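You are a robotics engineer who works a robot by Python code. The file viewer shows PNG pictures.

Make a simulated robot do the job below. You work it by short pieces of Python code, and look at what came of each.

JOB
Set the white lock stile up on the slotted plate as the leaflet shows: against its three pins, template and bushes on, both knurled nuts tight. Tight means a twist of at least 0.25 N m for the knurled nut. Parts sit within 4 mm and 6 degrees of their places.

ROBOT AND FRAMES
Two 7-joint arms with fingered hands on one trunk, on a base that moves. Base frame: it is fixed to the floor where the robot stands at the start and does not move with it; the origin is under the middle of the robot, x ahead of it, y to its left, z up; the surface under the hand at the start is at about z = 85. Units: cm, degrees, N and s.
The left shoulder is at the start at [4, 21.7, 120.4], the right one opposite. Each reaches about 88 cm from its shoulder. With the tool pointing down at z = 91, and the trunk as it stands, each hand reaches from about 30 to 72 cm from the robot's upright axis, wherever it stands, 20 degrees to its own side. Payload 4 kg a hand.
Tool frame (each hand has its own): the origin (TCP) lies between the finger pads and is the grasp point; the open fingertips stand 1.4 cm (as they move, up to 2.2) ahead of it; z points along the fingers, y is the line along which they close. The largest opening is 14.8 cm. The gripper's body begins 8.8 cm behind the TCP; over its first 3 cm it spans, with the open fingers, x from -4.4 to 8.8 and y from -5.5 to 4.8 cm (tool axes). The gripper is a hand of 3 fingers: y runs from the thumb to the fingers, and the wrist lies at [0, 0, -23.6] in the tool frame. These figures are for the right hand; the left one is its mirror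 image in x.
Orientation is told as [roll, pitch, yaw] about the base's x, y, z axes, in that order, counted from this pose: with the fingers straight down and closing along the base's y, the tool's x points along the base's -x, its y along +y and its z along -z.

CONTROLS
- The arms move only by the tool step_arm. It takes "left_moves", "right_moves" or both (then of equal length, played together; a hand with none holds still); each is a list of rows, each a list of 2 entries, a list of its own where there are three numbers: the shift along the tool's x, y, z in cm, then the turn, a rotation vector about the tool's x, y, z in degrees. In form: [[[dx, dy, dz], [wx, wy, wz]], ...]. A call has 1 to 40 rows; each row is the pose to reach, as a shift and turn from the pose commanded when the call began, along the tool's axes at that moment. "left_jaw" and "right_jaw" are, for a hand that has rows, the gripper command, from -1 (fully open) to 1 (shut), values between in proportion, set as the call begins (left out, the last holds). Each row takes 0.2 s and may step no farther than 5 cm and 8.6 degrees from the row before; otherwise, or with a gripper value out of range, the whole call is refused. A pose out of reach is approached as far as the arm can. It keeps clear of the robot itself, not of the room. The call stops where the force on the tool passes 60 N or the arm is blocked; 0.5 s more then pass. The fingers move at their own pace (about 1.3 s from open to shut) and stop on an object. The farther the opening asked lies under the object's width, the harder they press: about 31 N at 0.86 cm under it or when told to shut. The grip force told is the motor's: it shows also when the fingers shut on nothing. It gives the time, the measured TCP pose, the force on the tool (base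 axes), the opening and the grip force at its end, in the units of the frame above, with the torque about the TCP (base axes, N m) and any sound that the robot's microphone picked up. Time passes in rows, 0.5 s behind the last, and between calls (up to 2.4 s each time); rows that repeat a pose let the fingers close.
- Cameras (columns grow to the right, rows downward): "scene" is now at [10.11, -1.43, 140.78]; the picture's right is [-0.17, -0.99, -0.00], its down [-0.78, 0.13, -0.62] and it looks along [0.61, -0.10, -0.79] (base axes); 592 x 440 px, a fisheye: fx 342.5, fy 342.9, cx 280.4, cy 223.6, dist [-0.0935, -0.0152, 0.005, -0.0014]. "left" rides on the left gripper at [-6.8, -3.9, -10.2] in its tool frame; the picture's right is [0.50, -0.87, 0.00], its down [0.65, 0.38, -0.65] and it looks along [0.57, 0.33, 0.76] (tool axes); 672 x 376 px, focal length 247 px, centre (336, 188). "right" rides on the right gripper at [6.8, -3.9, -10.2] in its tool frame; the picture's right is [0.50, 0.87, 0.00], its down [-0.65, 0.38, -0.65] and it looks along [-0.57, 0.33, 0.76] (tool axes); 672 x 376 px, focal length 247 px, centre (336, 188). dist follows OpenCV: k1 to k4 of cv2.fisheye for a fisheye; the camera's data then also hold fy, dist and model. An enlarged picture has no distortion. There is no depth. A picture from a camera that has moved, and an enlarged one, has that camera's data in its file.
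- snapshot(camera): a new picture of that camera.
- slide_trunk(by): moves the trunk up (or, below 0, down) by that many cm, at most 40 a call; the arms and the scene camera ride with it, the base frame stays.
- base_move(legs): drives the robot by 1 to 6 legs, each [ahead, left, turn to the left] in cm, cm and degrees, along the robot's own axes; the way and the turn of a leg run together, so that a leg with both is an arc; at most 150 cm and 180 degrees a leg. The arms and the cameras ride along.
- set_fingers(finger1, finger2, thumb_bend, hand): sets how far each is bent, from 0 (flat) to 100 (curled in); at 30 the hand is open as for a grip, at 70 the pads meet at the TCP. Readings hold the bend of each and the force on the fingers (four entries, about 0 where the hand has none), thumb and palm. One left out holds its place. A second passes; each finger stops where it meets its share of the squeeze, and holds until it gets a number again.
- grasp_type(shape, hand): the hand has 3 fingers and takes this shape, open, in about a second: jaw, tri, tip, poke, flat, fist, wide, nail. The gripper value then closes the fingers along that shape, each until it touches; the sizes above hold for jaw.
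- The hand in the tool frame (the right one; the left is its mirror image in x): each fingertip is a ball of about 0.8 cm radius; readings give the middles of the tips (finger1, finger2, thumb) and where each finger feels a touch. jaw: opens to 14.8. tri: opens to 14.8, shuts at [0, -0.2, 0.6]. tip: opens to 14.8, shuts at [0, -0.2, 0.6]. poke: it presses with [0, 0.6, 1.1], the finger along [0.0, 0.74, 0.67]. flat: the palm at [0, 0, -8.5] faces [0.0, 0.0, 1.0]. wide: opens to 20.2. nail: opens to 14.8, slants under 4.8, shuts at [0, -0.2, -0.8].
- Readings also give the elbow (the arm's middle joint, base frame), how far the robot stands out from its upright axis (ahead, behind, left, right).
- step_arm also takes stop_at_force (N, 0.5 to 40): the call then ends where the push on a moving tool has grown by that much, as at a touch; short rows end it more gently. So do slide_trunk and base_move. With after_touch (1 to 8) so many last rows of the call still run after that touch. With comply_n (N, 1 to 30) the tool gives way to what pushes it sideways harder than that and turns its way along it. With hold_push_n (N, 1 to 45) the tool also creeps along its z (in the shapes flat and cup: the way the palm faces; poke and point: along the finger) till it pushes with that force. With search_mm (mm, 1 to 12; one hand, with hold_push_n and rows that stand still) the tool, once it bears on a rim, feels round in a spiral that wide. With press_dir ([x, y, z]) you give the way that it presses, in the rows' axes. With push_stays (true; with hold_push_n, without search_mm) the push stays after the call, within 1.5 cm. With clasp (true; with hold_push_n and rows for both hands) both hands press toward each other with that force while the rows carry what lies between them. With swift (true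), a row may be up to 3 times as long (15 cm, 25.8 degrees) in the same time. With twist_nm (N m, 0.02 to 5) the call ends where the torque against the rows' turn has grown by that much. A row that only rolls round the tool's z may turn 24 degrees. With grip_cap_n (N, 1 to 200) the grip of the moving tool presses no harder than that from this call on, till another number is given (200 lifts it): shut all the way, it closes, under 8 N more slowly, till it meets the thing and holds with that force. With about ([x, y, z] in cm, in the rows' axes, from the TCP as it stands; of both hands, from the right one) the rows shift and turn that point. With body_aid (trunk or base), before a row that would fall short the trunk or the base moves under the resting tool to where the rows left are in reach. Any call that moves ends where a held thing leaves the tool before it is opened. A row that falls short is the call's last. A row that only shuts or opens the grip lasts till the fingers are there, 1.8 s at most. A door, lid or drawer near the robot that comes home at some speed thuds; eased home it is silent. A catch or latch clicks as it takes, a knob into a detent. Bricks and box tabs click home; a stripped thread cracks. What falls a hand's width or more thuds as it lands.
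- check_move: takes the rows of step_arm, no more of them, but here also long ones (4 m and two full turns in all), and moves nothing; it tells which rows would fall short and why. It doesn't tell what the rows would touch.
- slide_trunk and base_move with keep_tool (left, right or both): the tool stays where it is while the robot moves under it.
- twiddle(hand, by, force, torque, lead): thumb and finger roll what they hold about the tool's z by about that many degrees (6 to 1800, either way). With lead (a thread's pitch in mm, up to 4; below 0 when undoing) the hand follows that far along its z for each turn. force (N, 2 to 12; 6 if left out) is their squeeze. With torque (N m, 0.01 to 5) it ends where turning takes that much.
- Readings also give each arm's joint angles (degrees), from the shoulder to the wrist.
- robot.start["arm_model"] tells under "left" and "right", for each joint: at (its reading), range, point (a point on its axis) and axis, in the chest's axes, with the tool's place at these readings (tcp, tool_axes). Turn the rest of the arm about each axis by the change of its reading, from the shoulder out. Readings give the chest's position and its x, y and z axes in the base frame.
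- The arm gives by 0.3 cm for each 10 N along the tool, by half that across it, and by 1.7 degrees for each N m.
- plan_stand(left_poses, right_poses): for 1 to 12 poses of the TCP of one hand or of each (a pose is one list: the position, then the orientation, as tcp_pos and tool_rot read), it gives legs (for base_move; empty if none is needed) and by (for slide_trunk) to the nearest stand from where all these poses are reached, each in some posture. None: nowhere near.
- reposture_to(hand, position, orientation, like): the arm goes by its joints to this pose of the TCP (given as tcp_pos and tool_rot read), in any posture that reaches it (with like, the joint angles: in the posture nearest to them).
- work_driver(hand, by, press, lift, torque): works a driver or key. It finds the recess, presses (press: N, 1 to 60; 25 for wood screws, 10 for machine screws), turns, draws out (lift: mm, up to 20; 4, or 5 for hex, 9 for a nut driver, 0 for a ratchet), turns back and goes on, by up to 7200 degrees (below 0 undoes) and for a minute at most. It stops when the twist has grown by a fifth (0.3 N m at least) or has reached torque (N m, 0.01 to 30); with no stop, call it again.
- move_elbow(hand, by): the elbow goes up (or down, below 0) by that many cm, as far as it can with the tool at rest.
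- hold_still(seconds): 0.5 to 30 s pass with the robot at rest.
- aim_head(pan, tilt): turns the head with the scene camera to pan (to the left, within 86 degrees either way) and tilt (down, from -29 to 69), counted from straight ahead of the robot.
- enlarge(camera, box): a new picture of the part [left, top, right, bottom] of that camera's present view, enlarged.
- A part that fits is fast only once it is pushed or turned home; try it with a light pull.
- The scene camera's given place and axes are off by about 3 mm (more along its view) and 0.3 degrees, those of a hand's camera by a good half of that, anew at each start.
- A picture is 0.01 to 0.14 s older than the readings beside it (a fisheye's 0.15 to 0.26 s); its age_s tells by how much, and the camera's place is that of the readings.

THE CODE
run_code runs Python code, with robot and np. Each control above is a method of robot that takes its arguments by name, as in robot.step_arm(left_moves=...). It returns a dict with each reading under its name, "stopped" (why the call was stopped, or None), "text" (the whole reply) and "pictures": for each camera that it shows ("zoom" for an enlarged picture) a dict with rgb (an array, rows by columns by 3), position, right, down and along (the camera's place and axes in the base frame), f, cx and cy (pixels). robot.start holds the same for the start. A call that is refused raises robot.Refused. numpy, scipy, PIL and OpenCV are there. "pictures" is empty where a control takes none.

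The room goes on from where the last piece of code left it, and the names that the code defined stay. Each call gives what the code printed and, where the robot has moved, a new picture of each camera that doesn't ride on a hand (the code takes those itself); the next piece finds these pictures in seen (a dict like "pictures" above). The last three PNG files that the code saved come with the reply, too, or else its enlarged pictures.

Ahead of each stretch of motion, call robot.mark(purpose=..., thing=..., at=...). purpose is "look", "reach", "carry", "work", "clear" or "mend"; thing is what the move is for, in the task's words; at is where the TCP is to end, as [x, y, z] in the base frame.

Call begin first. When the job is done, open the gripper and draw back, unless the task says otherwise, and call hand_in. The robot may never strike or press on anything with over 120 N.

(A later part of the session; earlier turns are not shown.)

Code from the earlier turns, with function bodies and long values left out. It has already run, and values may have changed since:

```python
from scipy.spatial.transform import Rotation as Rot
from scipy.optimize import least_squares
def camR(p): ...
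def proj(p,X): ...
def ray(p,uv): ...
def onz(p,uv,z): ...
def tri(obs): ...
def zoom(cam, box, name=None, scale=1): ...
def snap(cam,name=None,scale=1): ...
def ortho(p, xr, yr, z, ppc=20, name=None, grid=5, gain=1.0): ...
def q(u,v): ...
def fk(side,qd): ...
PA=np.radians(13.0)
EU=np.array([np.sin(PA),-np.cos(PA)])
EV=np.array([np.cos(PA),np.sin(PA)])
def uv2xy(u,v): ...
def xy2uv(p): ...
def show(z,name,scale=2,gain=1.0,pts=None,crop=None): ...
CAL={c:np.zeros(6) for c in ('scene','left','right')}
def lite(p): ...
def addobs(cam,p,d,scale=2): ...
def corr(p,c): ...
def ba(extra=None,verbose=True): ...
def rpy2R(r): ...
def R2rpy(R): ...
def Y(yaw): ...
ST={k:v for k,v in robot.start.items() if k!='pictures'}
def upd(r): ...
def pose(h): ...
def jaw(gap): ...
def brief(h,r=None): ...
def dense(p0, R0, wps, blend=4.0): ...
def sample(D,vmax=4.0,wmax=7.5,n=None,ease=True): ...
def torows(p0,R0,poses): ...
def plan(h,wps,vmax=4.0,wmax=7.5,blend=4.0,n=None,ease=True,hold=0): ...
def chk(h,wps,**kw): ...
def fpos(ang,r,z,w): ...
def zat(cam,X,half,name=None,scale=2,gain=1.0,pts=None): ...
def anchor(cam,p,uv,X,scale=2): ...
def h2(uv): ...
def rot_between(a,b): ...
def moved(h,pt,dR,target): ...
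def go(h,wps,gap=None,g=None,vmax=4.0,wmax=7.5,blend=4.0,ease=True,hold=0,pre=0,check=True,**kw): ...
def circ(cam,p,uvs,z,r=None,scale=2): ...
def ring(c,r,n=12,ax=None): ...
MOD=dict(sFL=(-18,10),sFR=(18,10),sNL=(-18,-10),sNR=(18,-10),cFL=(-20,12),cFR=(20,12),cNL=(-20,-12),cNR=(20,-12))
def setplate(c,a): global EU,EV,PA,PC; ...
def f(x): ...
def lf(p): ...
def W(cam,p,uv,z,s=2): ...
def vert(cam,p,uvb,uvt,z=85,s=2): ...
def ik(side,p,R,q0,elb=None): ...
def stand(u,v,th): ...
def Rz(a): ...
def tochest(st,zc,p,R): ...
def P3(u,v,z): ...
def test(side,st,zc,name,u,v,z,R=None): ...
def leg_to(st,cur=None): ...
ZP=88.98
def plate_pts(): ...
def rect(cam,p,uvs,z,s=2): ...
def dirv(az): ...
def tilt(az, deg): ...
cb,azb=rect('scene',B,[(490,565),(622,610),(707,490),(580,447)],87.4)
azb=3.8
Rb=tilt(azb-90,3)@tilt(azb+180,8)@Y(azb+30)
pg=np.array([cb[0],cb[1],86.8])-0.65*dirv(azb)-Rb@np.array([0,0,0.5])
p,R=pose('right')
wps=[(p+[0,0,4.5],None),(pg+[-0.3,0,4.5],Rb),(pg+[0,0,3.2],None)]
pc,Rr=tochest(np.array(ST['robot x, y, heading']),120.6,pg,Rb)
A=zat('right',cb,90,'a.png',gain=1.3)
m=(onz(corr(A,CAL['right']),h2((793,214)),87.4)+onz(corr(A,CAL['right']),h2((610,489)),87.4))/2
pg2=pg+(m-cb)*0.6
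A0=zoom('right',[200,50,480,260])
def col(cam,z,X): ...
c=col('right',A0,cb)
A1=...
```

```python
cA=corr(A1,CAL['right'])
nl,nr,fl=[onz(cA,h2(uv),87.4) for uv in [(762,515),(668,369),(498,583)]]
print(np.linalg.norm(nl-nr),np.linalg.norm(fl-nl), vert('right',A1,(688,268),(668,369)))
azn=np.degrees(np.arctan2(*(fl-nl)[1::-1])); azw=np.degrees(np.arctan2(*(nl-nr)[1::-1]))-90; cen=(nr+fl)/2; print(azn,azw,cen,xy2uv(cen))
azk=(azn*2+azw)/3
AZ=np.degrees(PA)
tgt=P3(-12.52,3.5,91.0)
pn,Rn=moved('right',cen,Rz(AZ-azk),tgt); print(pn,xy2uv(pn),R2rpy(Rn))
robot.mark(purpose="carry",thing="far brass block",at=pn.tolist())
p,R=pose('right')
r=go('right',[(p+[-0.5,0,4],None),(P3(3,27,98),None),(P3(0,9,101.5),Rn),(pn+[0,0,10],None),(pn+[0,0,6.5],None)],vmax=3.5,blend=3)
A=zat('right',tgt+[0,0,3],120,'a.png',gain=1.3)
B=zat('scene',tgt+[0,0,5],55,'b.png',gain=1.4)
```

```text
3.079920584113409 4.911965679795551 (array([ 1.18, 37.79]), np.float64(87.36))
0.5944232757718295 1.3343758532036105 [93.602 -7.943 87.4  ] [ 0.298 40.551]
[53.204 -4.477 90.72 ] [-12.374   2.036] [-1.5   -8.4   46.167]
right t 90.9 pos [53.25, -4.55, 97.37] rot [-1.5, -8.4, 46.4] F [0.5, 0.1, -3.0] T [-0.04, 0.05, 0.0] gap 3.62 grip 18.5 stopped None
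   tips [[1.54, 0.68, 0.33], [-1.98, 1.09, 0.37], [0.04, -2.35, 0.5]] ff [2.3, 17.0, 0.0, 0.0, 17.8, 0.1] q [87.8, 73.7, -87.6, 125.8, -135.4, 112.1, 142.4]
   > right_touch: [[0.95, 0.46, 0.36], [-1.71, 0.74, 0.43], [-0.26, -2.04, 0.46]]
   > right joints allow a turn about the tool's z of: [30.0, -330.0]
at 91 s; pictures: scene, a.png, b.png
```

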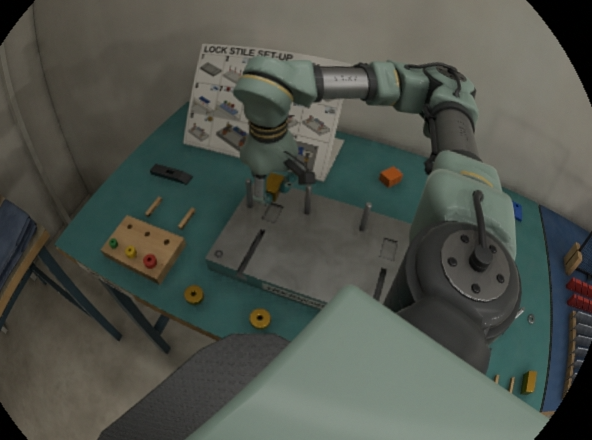

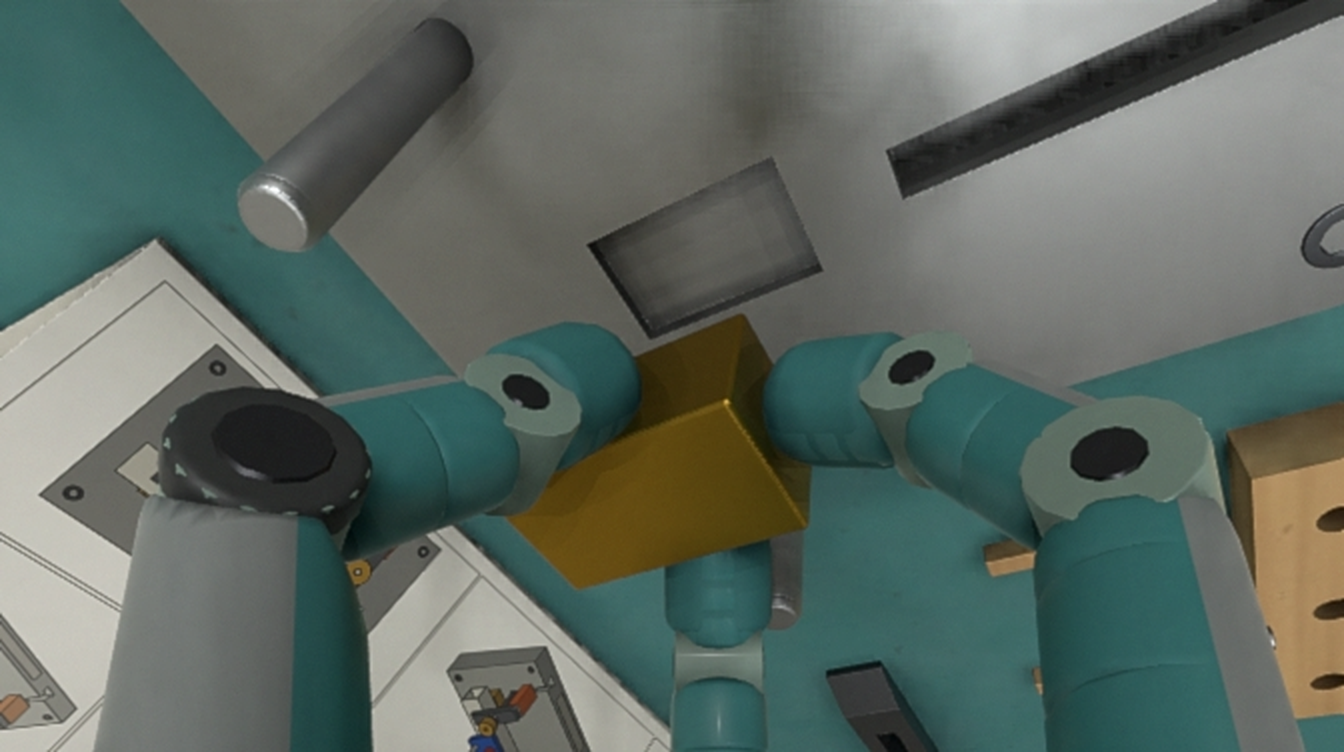

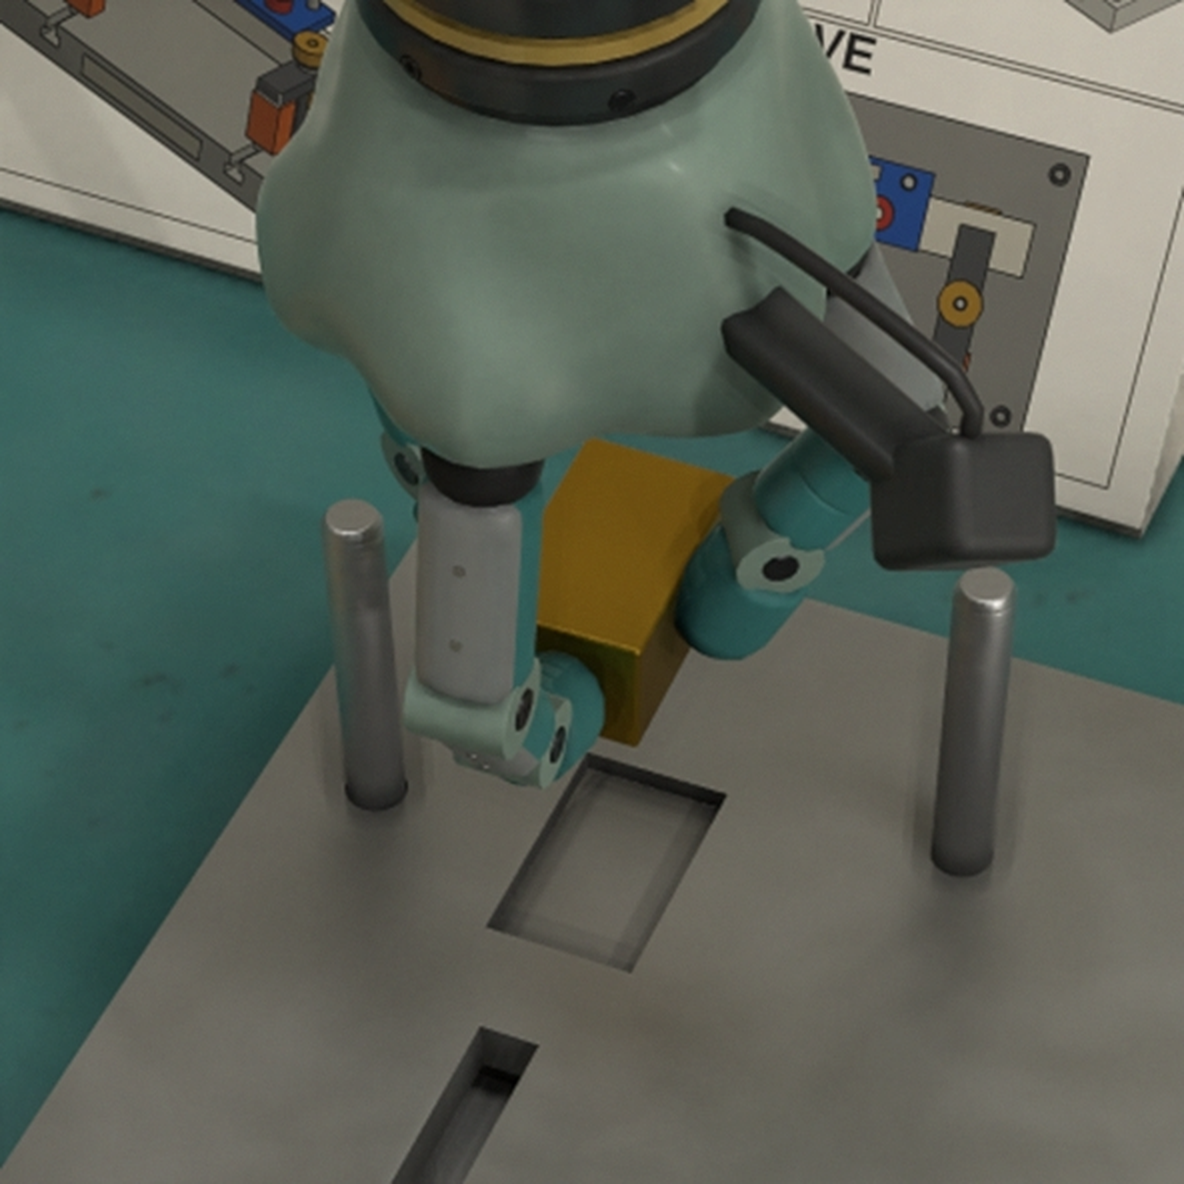

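```python
def locate(cam,p,d,s=2,extra=None):
    c=corr(p,CAL[cam]); X=[P3(*MOD[n],ZP) for n in d]; U=[np.array(uv)/s for uv in d.values()]
    for x,uv in (extra or []): X.append(np.array(x)); U.append(np.array(uv)/s)
    X=np.array(X);U=np.array(U); dist=np.linalg.norm(X-c['position'],axis=1)[:,None]
    def f(x): return np.concatenate([((proj(corr(c,x),X)-U)/c['f']*dist/0.025).ravel(),x[:3]/0.12,x[3:]/0.12])
    r=least_squares(f,np.zeros(6)); print('  locate',cam,r.x.round(2),'res',(np.abs(r.fun[:-6]).max()*0.025).round(3)); return corr(c,r.x)
def PR(): return np.array([[*EU,0],[*EV,0],[0,0,1]]).T
def fitpose(obs,x0,s=2,R0=None,rp=5.0):
    R0=PR() if R0 is None else R0
    def f(x):
        R=Rot.from_rotvec(np.radians(x[3:])).as_matrix()@R0; res=[]
        for c,m,uv in obs:
            X=x[:3]+R@np.array(m,float); o,d=ray(c,(uv[0]/s,uv[1]/s)); e=(X-o)-d*((X-o)@d); res.append(e/0.03)
        return np.concatenate(res+[x[3:]/rp])
    r=least_squares(f,[*x0,0,0,0]); R=Rot.from_rotvec(np.radians(r.x[3:])).as_matrix()@R0
    print('  fit uv',xy2uv(r.x),'z',r.x[2].round(2),'rot(u,v,z)',(PR().T@r.x[3:]).round(2),'res',(np.linalg.norm(r.fun[:-3].reshape(-1,3),axis=1)*0.03).round(2)); return r.x[:3],R
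cR=locate('right',A,dict(pkL_FR=(586,245),pkL_NR=(773,156),pkL_NL=(823,270),pkL_FL=(651,339),slL_R=(886,151),slL_L=(904,199)))
cS=locate('scene',B,dict(pkL_FL=(589,753),pkL_FR=(727,794),pkL_NR=(632,972),pkL_NL=(487,927),slL_L=(481,1026),slL_R=(539,1045)))
hx,hy=1.47,2.47
X,Rk=fitpose([(cR,(hx,-hy,-0.02),(727,402)),(cR,(-hx,-hy,-0.02),(807,526)),(cR,(-hx,hy,-0.02),(580,589)),(cR,(hx,-hy,-2.38),(744,314)),(cS,(hx,-hy,-0.02),(638,651)),(cS,(-hx,hy,-0.02),(591,438)),(cS,(hx,-hy,-2.38),(635,746))],tgt+[0,0,6.5])
```

```text
locate right [-0.09 -0.03 -0.1  -0.01 -0.01 -0.01] res 0.027
  locate scene [-0.    0.03 -0.05 -0.01 -0.01  0.  ] res 0.029
  fit uv [-12.347   3.571] z 97.73 rot(u,v,z) [-1.03  1.4   1.14] res [0.02 0.02 0.05 0.01 0.02 0.04 0.03]
at 91 s; pictures: none, as the robot has not moved
```

```python
pn,Rn=moved('right',X,PR()@Rk.T,P3(-12.52,3.5,91.9))
p,R=pose('right')
r=go('right',[(pn+[0,0,3],Rn),(pn,None)],vmax=1.5,blend=1)
A=zat('right',tgt,100,'a.png',gain=1.4)
B=zat('scene',tgt+[0,0,1],45,'b.png',gain=1.5)
```

```text
right t 92.7 pos [53.21, -4.46, 91.3] rot [-2.8, -8.9, 45.4] F [1.9, -3.6, -1.9] T [0.16, 0.15, -0.17] gap 3.61 grip 18.9 stopped None
   tips [[1.48, 0.76, 0.39], [-1.98, 1.09, 0.37], [-0.02, -2.4, 0.38]] ff [2.2, 22.3, 0.0, 0.0, 18.7, 0.0] q [79.8, 71.7, -91.1, 124.4, -140.3, 103.7, 149.9]
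   > right_touch: [[0.99, 0.52, 0.39], [-1.66, 0.68, 0.4], [-0.31, -2.07, 0.46]]
   > right joints allow a turn about the tool's z of: [30.0, -340.0]
at 93 s; pictures: scene, a.png, b.png
```

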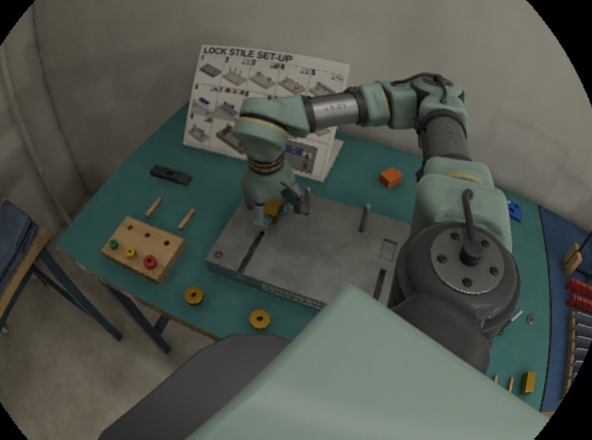

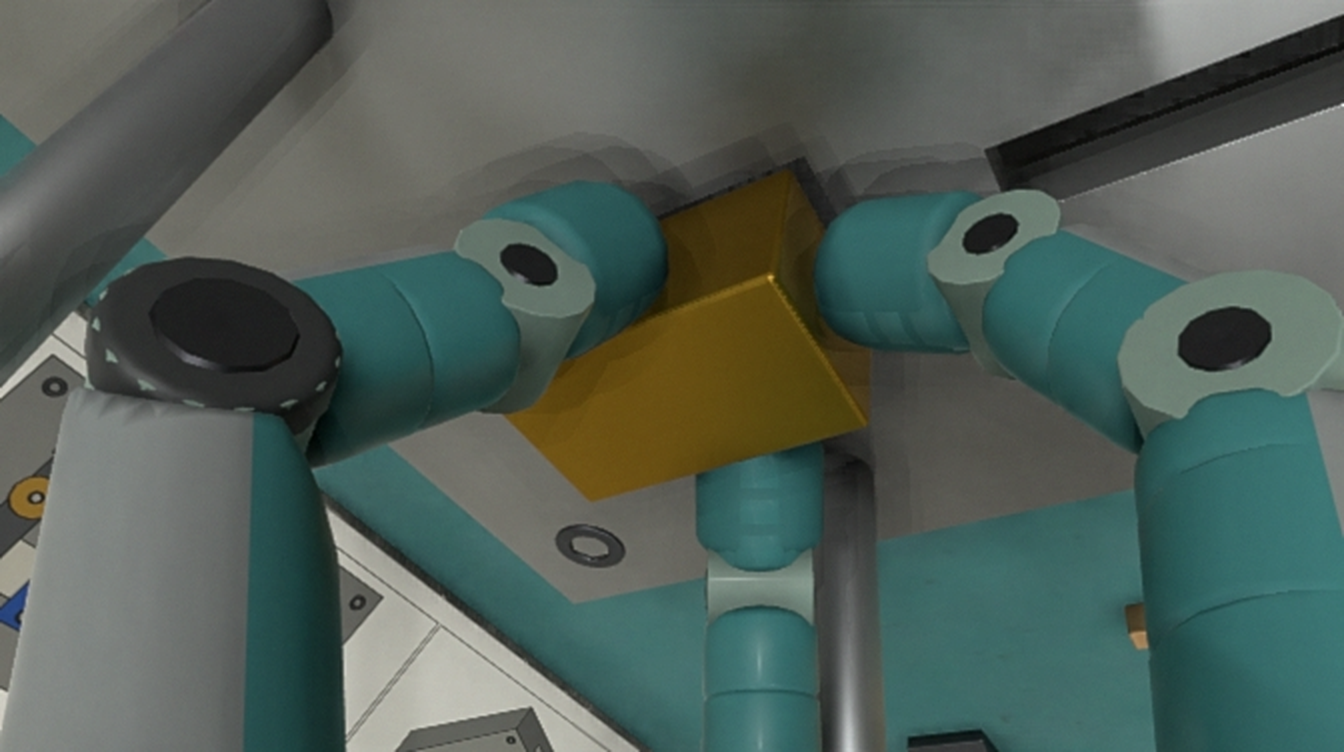

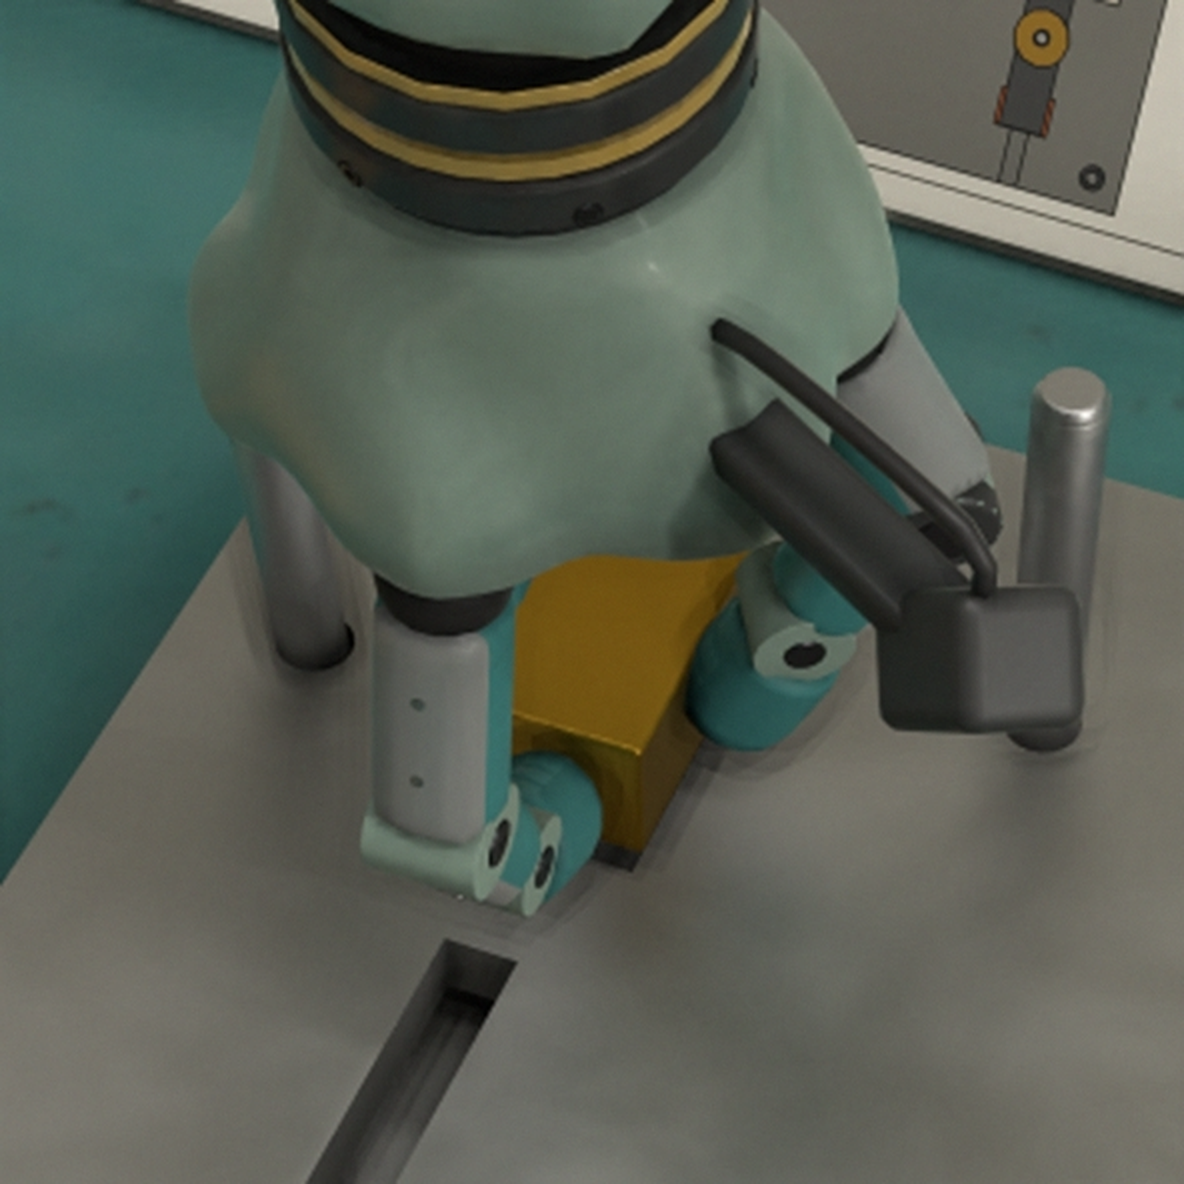

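```python
cR=locate('right',A,dict(pkL_NR=(803,156),slL_R=(984,151),sFL=(590,546),cFL=(574,604)))
cS=locate('scene',B,dict(pkL_NR=(632,872),slL_L=(444,939),slL_R=(517,962)))
X,Rk=fitpose([(cR,(hx,-hy,-0.02),(772,276)),(cR,(-hx,-hy,-0.02),(868,426)),(cR,(-hx,hy,-0.02),(593,501)),(cR,(hx,-hy,-2.38),(790,169)),(cS,(hx,-hy,-0.02),(640,751)),(cS,(hx,-hy,-2.38),(638,853))],tgt+[0,0,1])
print('bottom NR',xy2uv(X+Rk@[1.5,-2.5,-2.4]),'bottom c',xy2uv(X+Rk@[0,0,-2.4]))
```

```text
locate right [-0.15  0.04  0.03  0.   -0.04 -0.01] res 0.016
  locate scene [ 0.    0.01  0.01 -0.02  0.    0.  ] res 0.011
  fit uv [-12.342   3.531] z 91.75 rot(u,v,z) [-0.19  0.32  0.35] res [0.03 0.03 0.01 0.02 0.05 0.02]
bottom NR [-10.84    1.032] bottom c [-12.355   3.523]
at 93 s; pictures: none, as the robot has not moved
```

```python
bc=X+Rk@[0,0,-2.4]
dR=Rot.from_rotvec(np.radians(2.0)*np.array([*EV,0])+np.radians(-0.35)*np.array([0,0,1])).as_matrix()
pn,Rn=moved('right',bc,dR,P3(-12.50,3.5,89.25))
r=go('right',[(pn,Rn),(pn-[0,0,0.95],None)],vmax=0.25,wmax=1.2,blend=0.05,ease=False,stop_at_force=6)
A=zat('right',tgt,100,'a.png',gain=1.4)
B=zat('scene',tgt+[0,0,1],45,'b.png',gain=1.5)
```

```text
right t 94.2 pos [53.16, -4.28, 90.48] rot [-1.2, -9.8, 44.4] F [2.0, -3.0, -0.2] T [0.19, 0.15, -0.18] gap 3.62 grip 19.0 stopped None
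   tips [[1.54, 0.77, 0.32], [-1.97, 0.98, 0.41], [-0.02, -2.4, 0.38]] ff [1.8, 23.6, 0.1, 0.0, 19.7, 0.0] q [77.7, 72.3, -90.7, 124.9, -141.3, 100.8, 152.5]
   > right_touch: [[1.03, 0.57, 0.41], [-1.69, 0.57, 0.36], [-0.33, -1.91, 0.35]]
   > right joints allow a turn about the tool's z of: [20.0, -340.0]
at 94 s; pictures: scene, a.png, b.png
```

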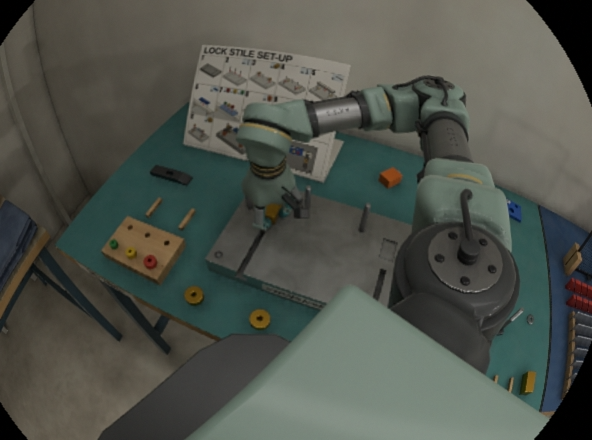

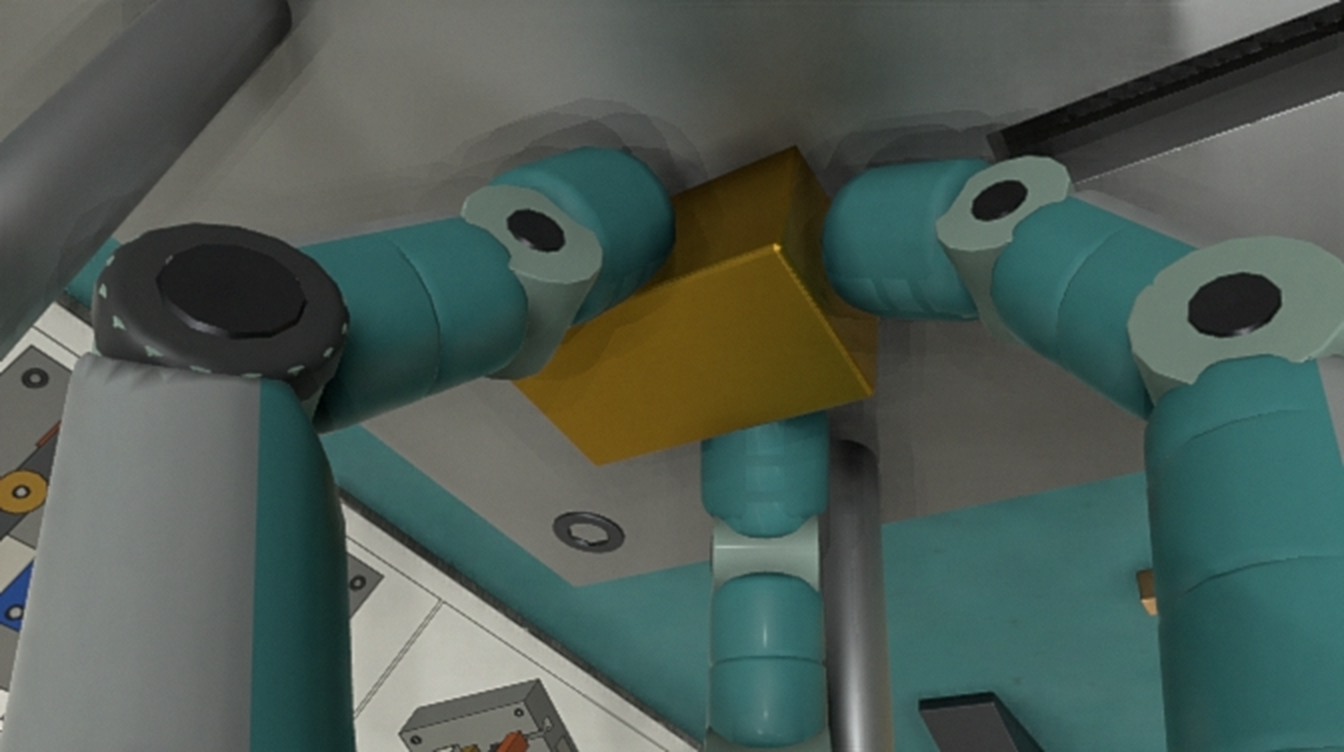

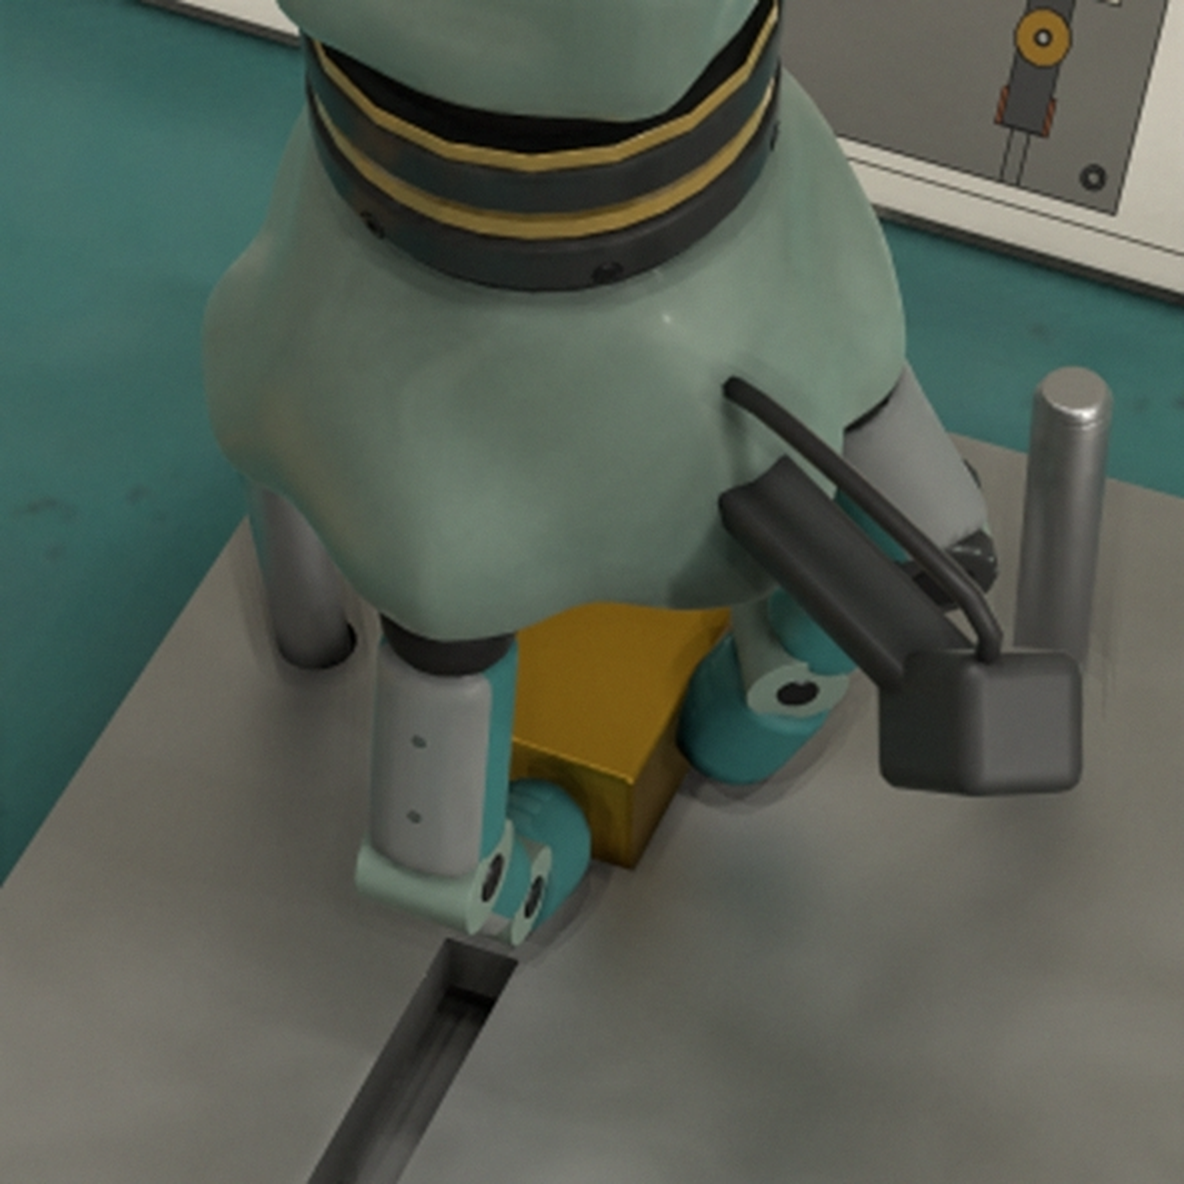

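```python
robot.mark(purpose="clear",thing="far brass block",at=[53.3,-4.6,102])
p,R=pose('right')
r=go('right',[(p+[0.15,-0.2,0.15],Rz(-9)@R)],gap=4.9,wmax=5,pre=1)
if np.linalg.norm(ST['right_wrist_torque'])<0.08:
    p,R=pose('right')
    r=go('right',[(p+[0.2,-0.2,6],None),(p+[0,-2,13],Y(45))],vmax=3)
B=zat('scene',tgt+[0,0,3],50,'b.png',gain=1.5,pts=[P3(-12.52+a,3.5+b,91.0) for a in (-1.5,1.5) for b in (-2.5,2.5)]+[P3(*MOD[n],96.48) for n in ('h1','h2')])
```

```text
right t 97.2 pos [53.15, -4.33, 90.99] rot [-1.1, -9.7, 35.9] F [2.6, -2.3, 8.8] T [-0.09, 0.22, 0.07] gap 4.95 grip 0.0 stopped None
   tips [[2.92, 1.4, 0.58], [-2.83, 1.63, 0.68], [-0.04, -3.21, 0.47]] ff [9.6, 0.1, 0.0, 0.0, 0.1, 0.0] q [77.5, 71.6, -89.3, 124.4, -141.5, 103.8, 159.2]
   > right_touch: [[3.02, 0.99, 1.41], -, -]
   > right joints allow a turn about the tool's z of: [30.0, -350.0]
at 97 s; pictures: scene, b.png
```

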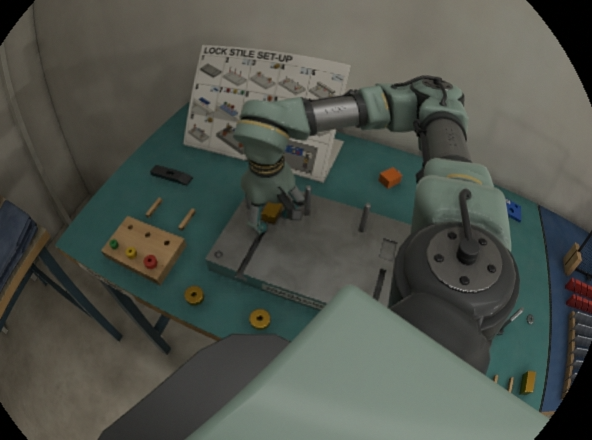

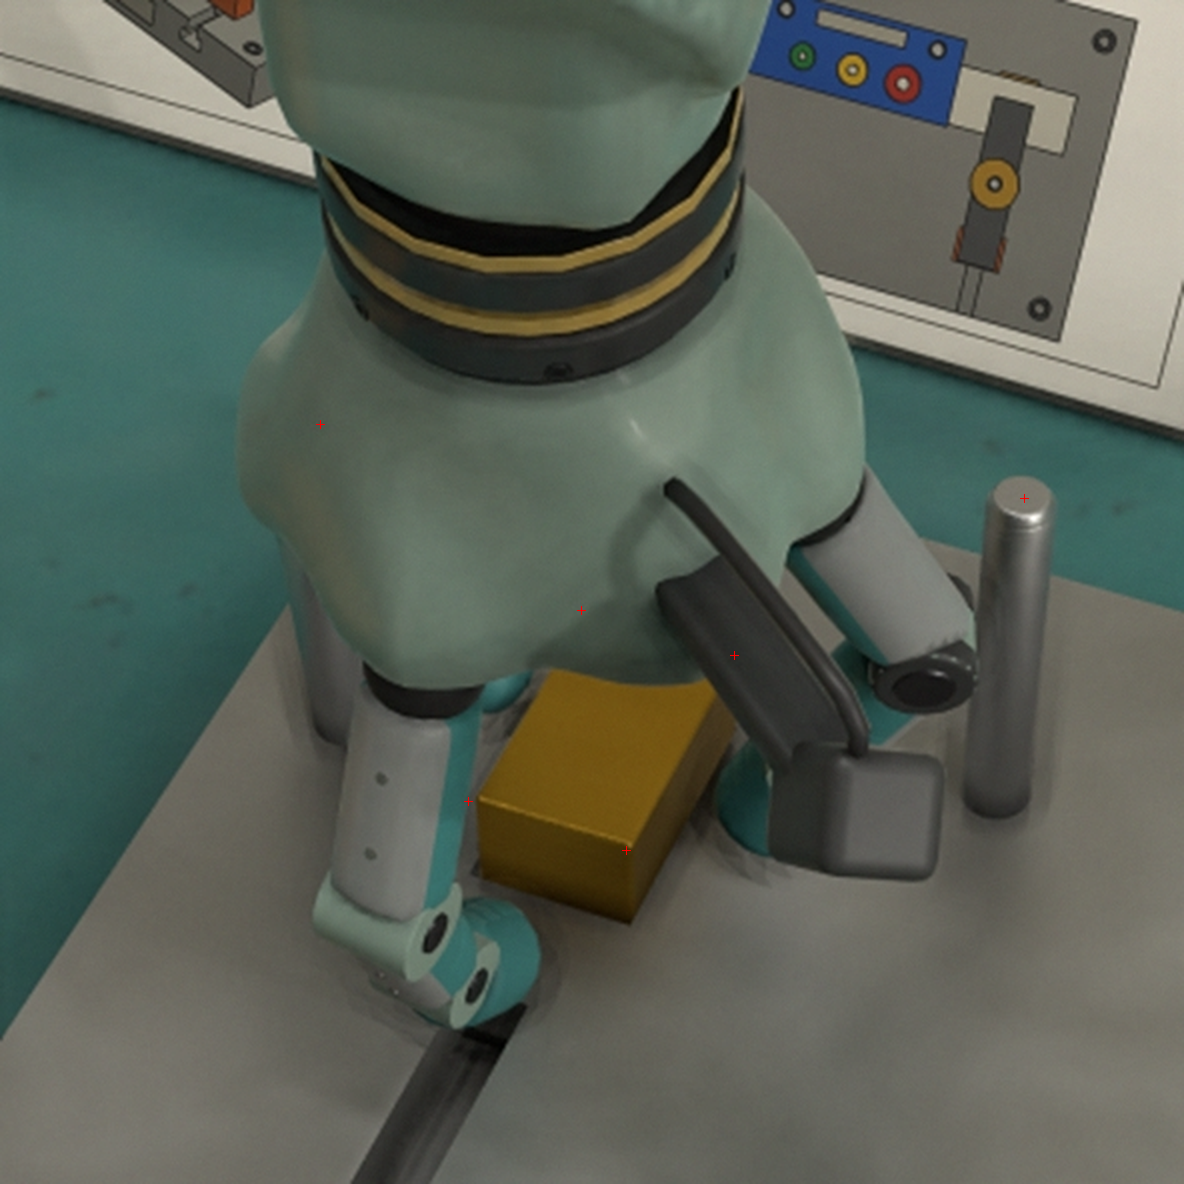

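```python
p,R=pose('right')
r=go('right',[(p+[0.1,-0.1,7],None),(p+[0,-3,13],Y(55))],vmax=3)
B=zat('scene',tgt+[0,0,3],50,'b.png',gain=1.5,pts=[P3(-12.52+a,3.5+b,91.0) for a in (-1.5,1.5) for b in (-2.5,2.5)]+[P3(*MOD[n],96.48) for n in ('h1','h2')])
A=zat('right',tgt,70,'a.png',gain=1.3,pts=[P3(-12.52+a,3.5+b,91.0) for a in (-1.5,1.5) for b in (-2.5,2.5)]+[P3(*MOD[n],96.48) for n in ('h1','h2')])
C=zoom('scene',[470,295,580,405]); show(C,'c.png',2,1.4)
```

```text
right t 99.5 pos [53.21, -7.47, 103.64] rot [-0.3, -0.1, 54.9] F [0.6, -0.5, 0.9] T [-0.02, -0.03, 0.01] gap 4.97 grip 0.0 stopped None
   tips [[2.77, 1.59, 0.59], [-2.83, 1.63, 0.68], [-0.04, -3.21, 0.47]] ff [0.1, 0.0, 0.0, 0.0, 0.0, 0.1] q [95.1, 76.7, -83.4, 123.2, -125.6, 123.0, 122.9]
   > right joints allow a turn about the tool's z of: [50.0, -300.0]
at 100 s; pictures: scene, b.png, a.png, c.png
```

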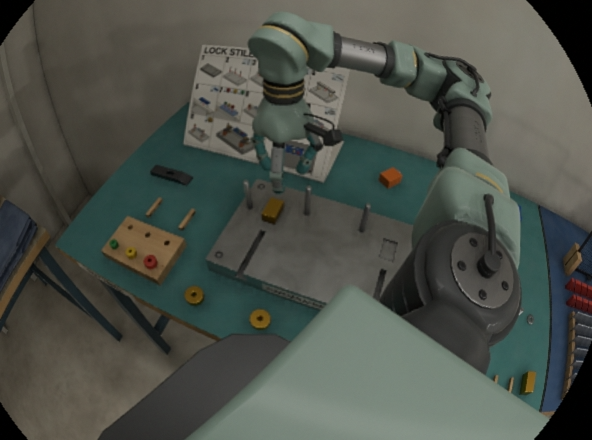

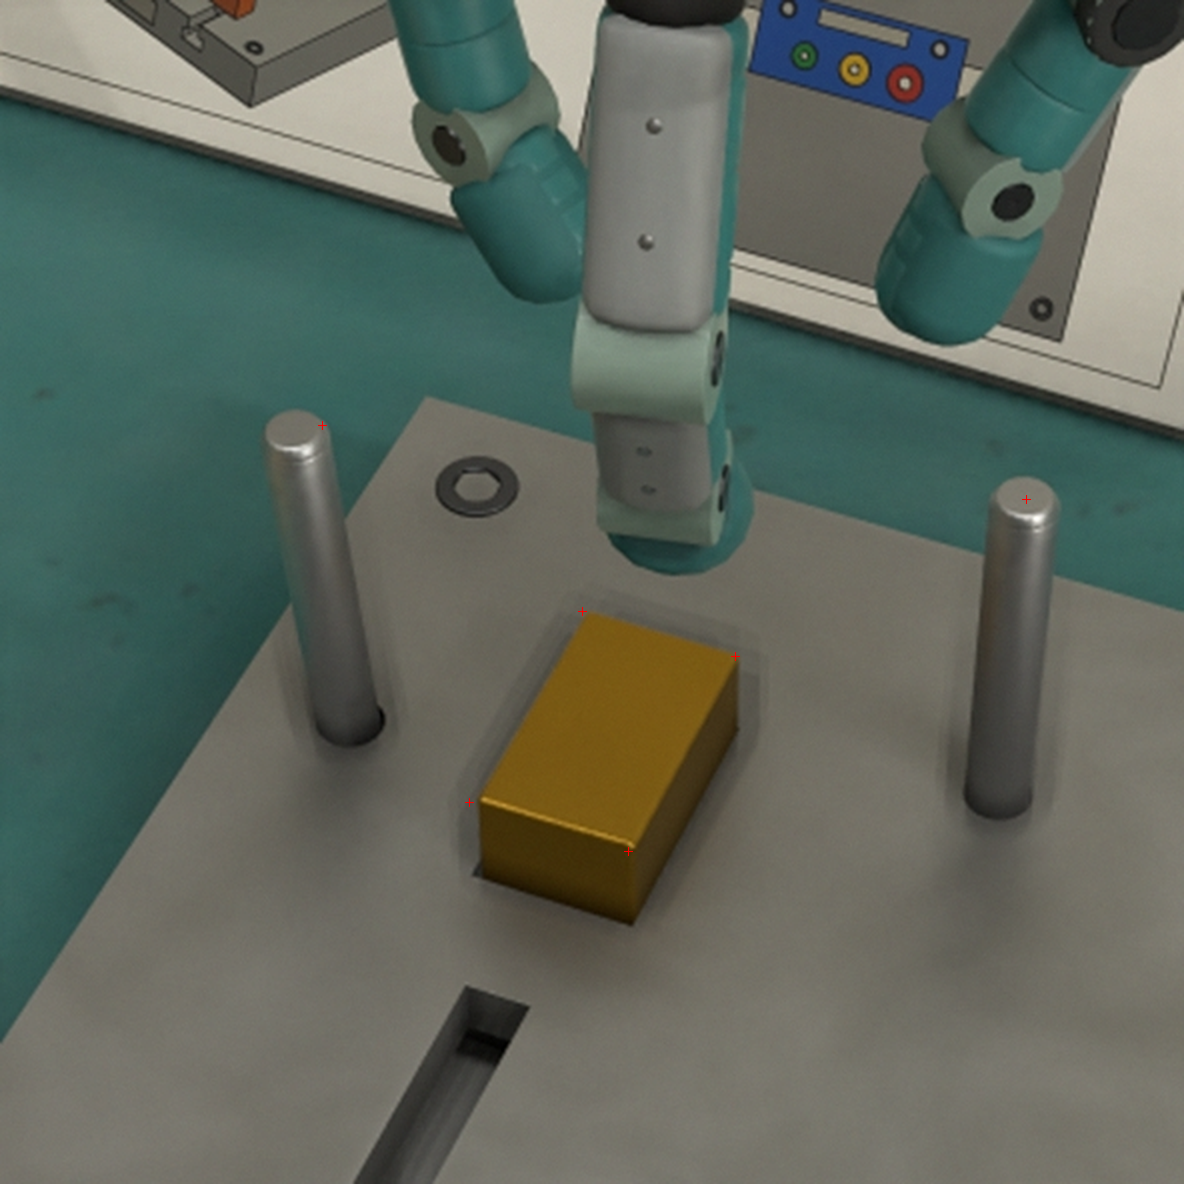

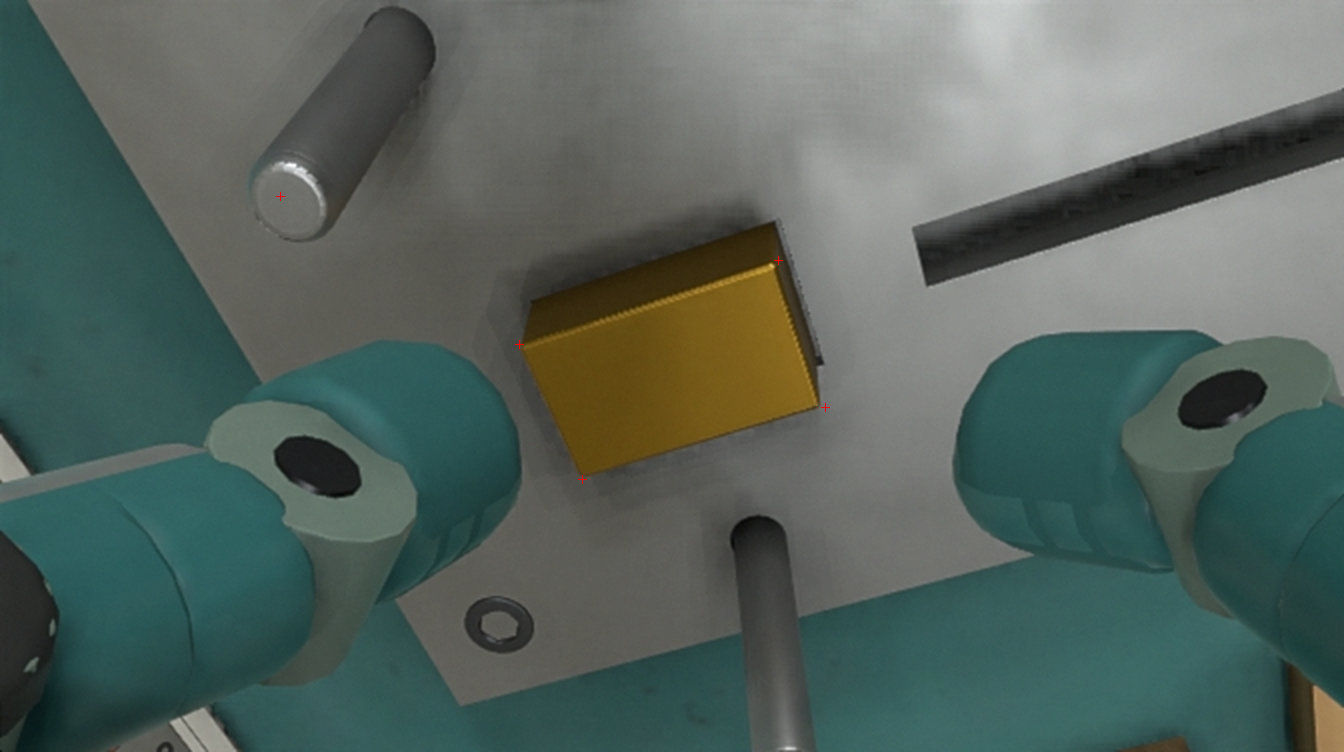

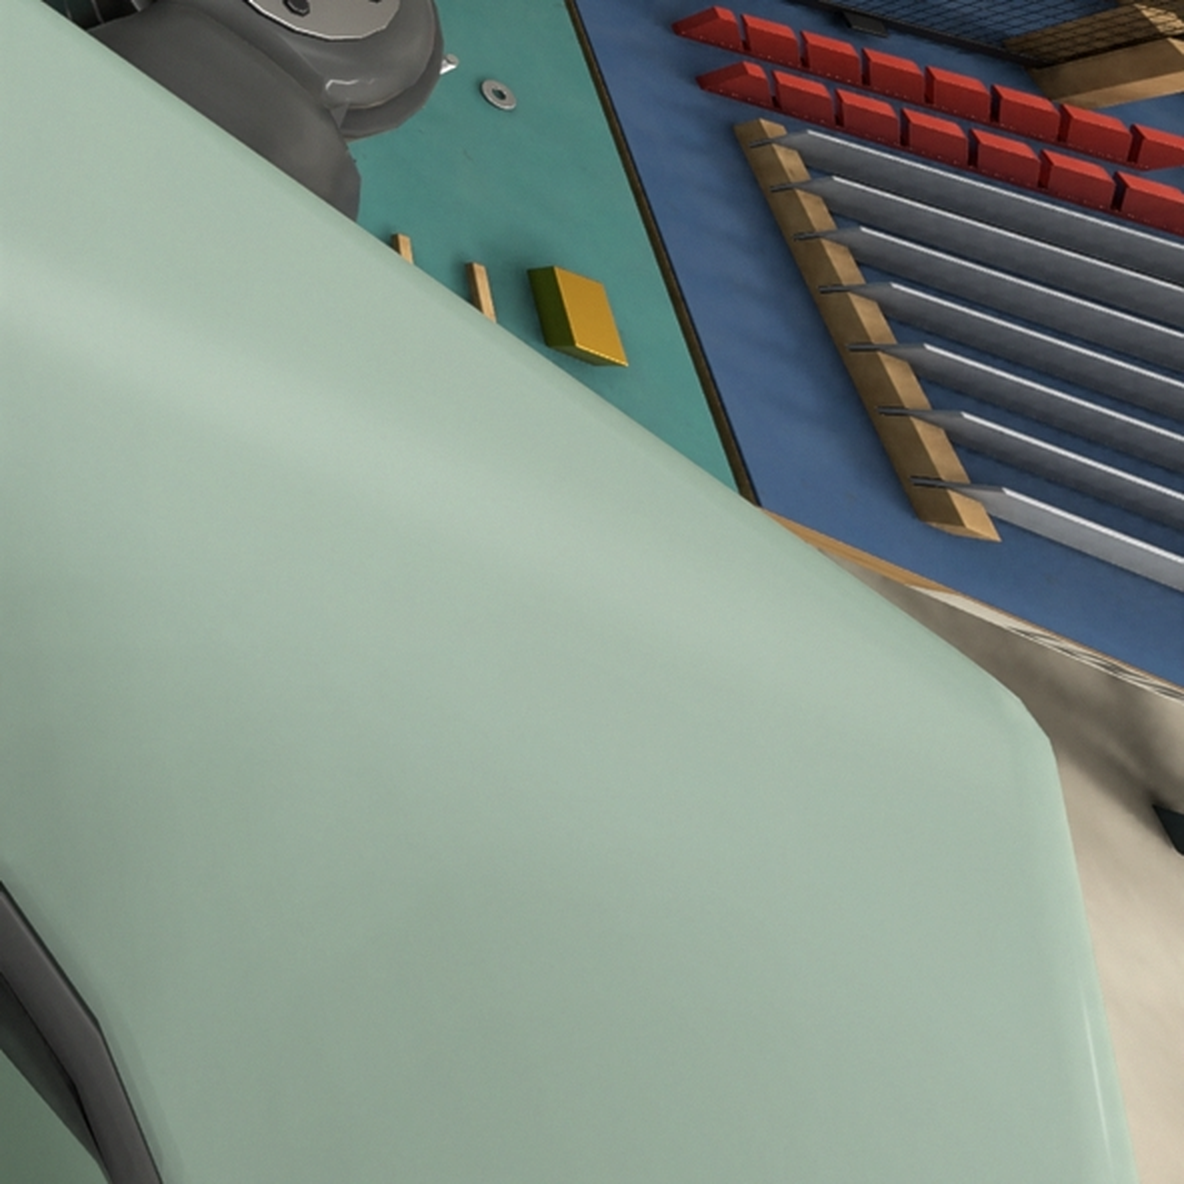

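```python
Bpin=B
A=zat('right',P3(-17.65,3.5,94),50); Apin=A; show(A,'a.png',2,1.3)
stF=stand(15,-52,15); d,da,a=leg_to(stF); print(stF,da,a)
robot.mark(purpose="reach",thing="second brass block",at=P3(54,-17,87.3).tolist())
r=upd(robot.base_move(legs=[[float(da[0]),float(da[1]),float(a)]])); brief('right',r)
print(ST['robot x, y, heading'],xy2uv(ST['robot x, y, heading']),ST['stands out'],xy2uv(ST['right_tcp_pos']),xy2uv(ST['left_tcp_pos']))
r=upd(robot.aim_head(pan=-22,tilt=54)); print(ST['head pan, tilt'])
B=zat('scene',P3(50,-12,87),55,'b.png',gain=1.4)
C=snap('right'); show(dict(corr(C,CAL['right']),rgb=C['rgb']),'c.png',2,1.2,plate_pts())
```

```text
[  6.92  -43.555  28.309] [-5.63   0.834] -55.19145299245886
right t 102.1 pos [59.26, -20.69, 103.72] rot [-0.3, 0.0, 40.0] F [-0.5, -0.9, -0.6] T [0.03, 0.04, 0.0] gap 4.97 grip 0.0 stopped stopped in leg 1: the robot was blocked (no touch is felt); the commanded pose is now the measured one
   tips [[2.77, 1.59, 0.59], [-2.83, 1.63, 0.68], [-0.04, -3.21, 0.47]] ff [0.1, 0.0, 0.0, 0.0, 0.0, 0.1] q [95.0, 76.8, -83.4, 123.3, -125.6, 122.9, 122.9]
   > the trunk leant on something, up to 77 N
   > stops so far: 1
   > stopped in leg 1: the robot was blocked (no touch is felt); the commanded pose is now the measured one
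[10.28, -40.34, 68.7] [ 12.645 -47.991] [46.7, 27.6, 63.1, 63.4] [4.798 4.197] [-41.52  -59.419]
[-22.0, 53.9]
at 103 s; pictures: scene, a.png, b.png, c.png
```

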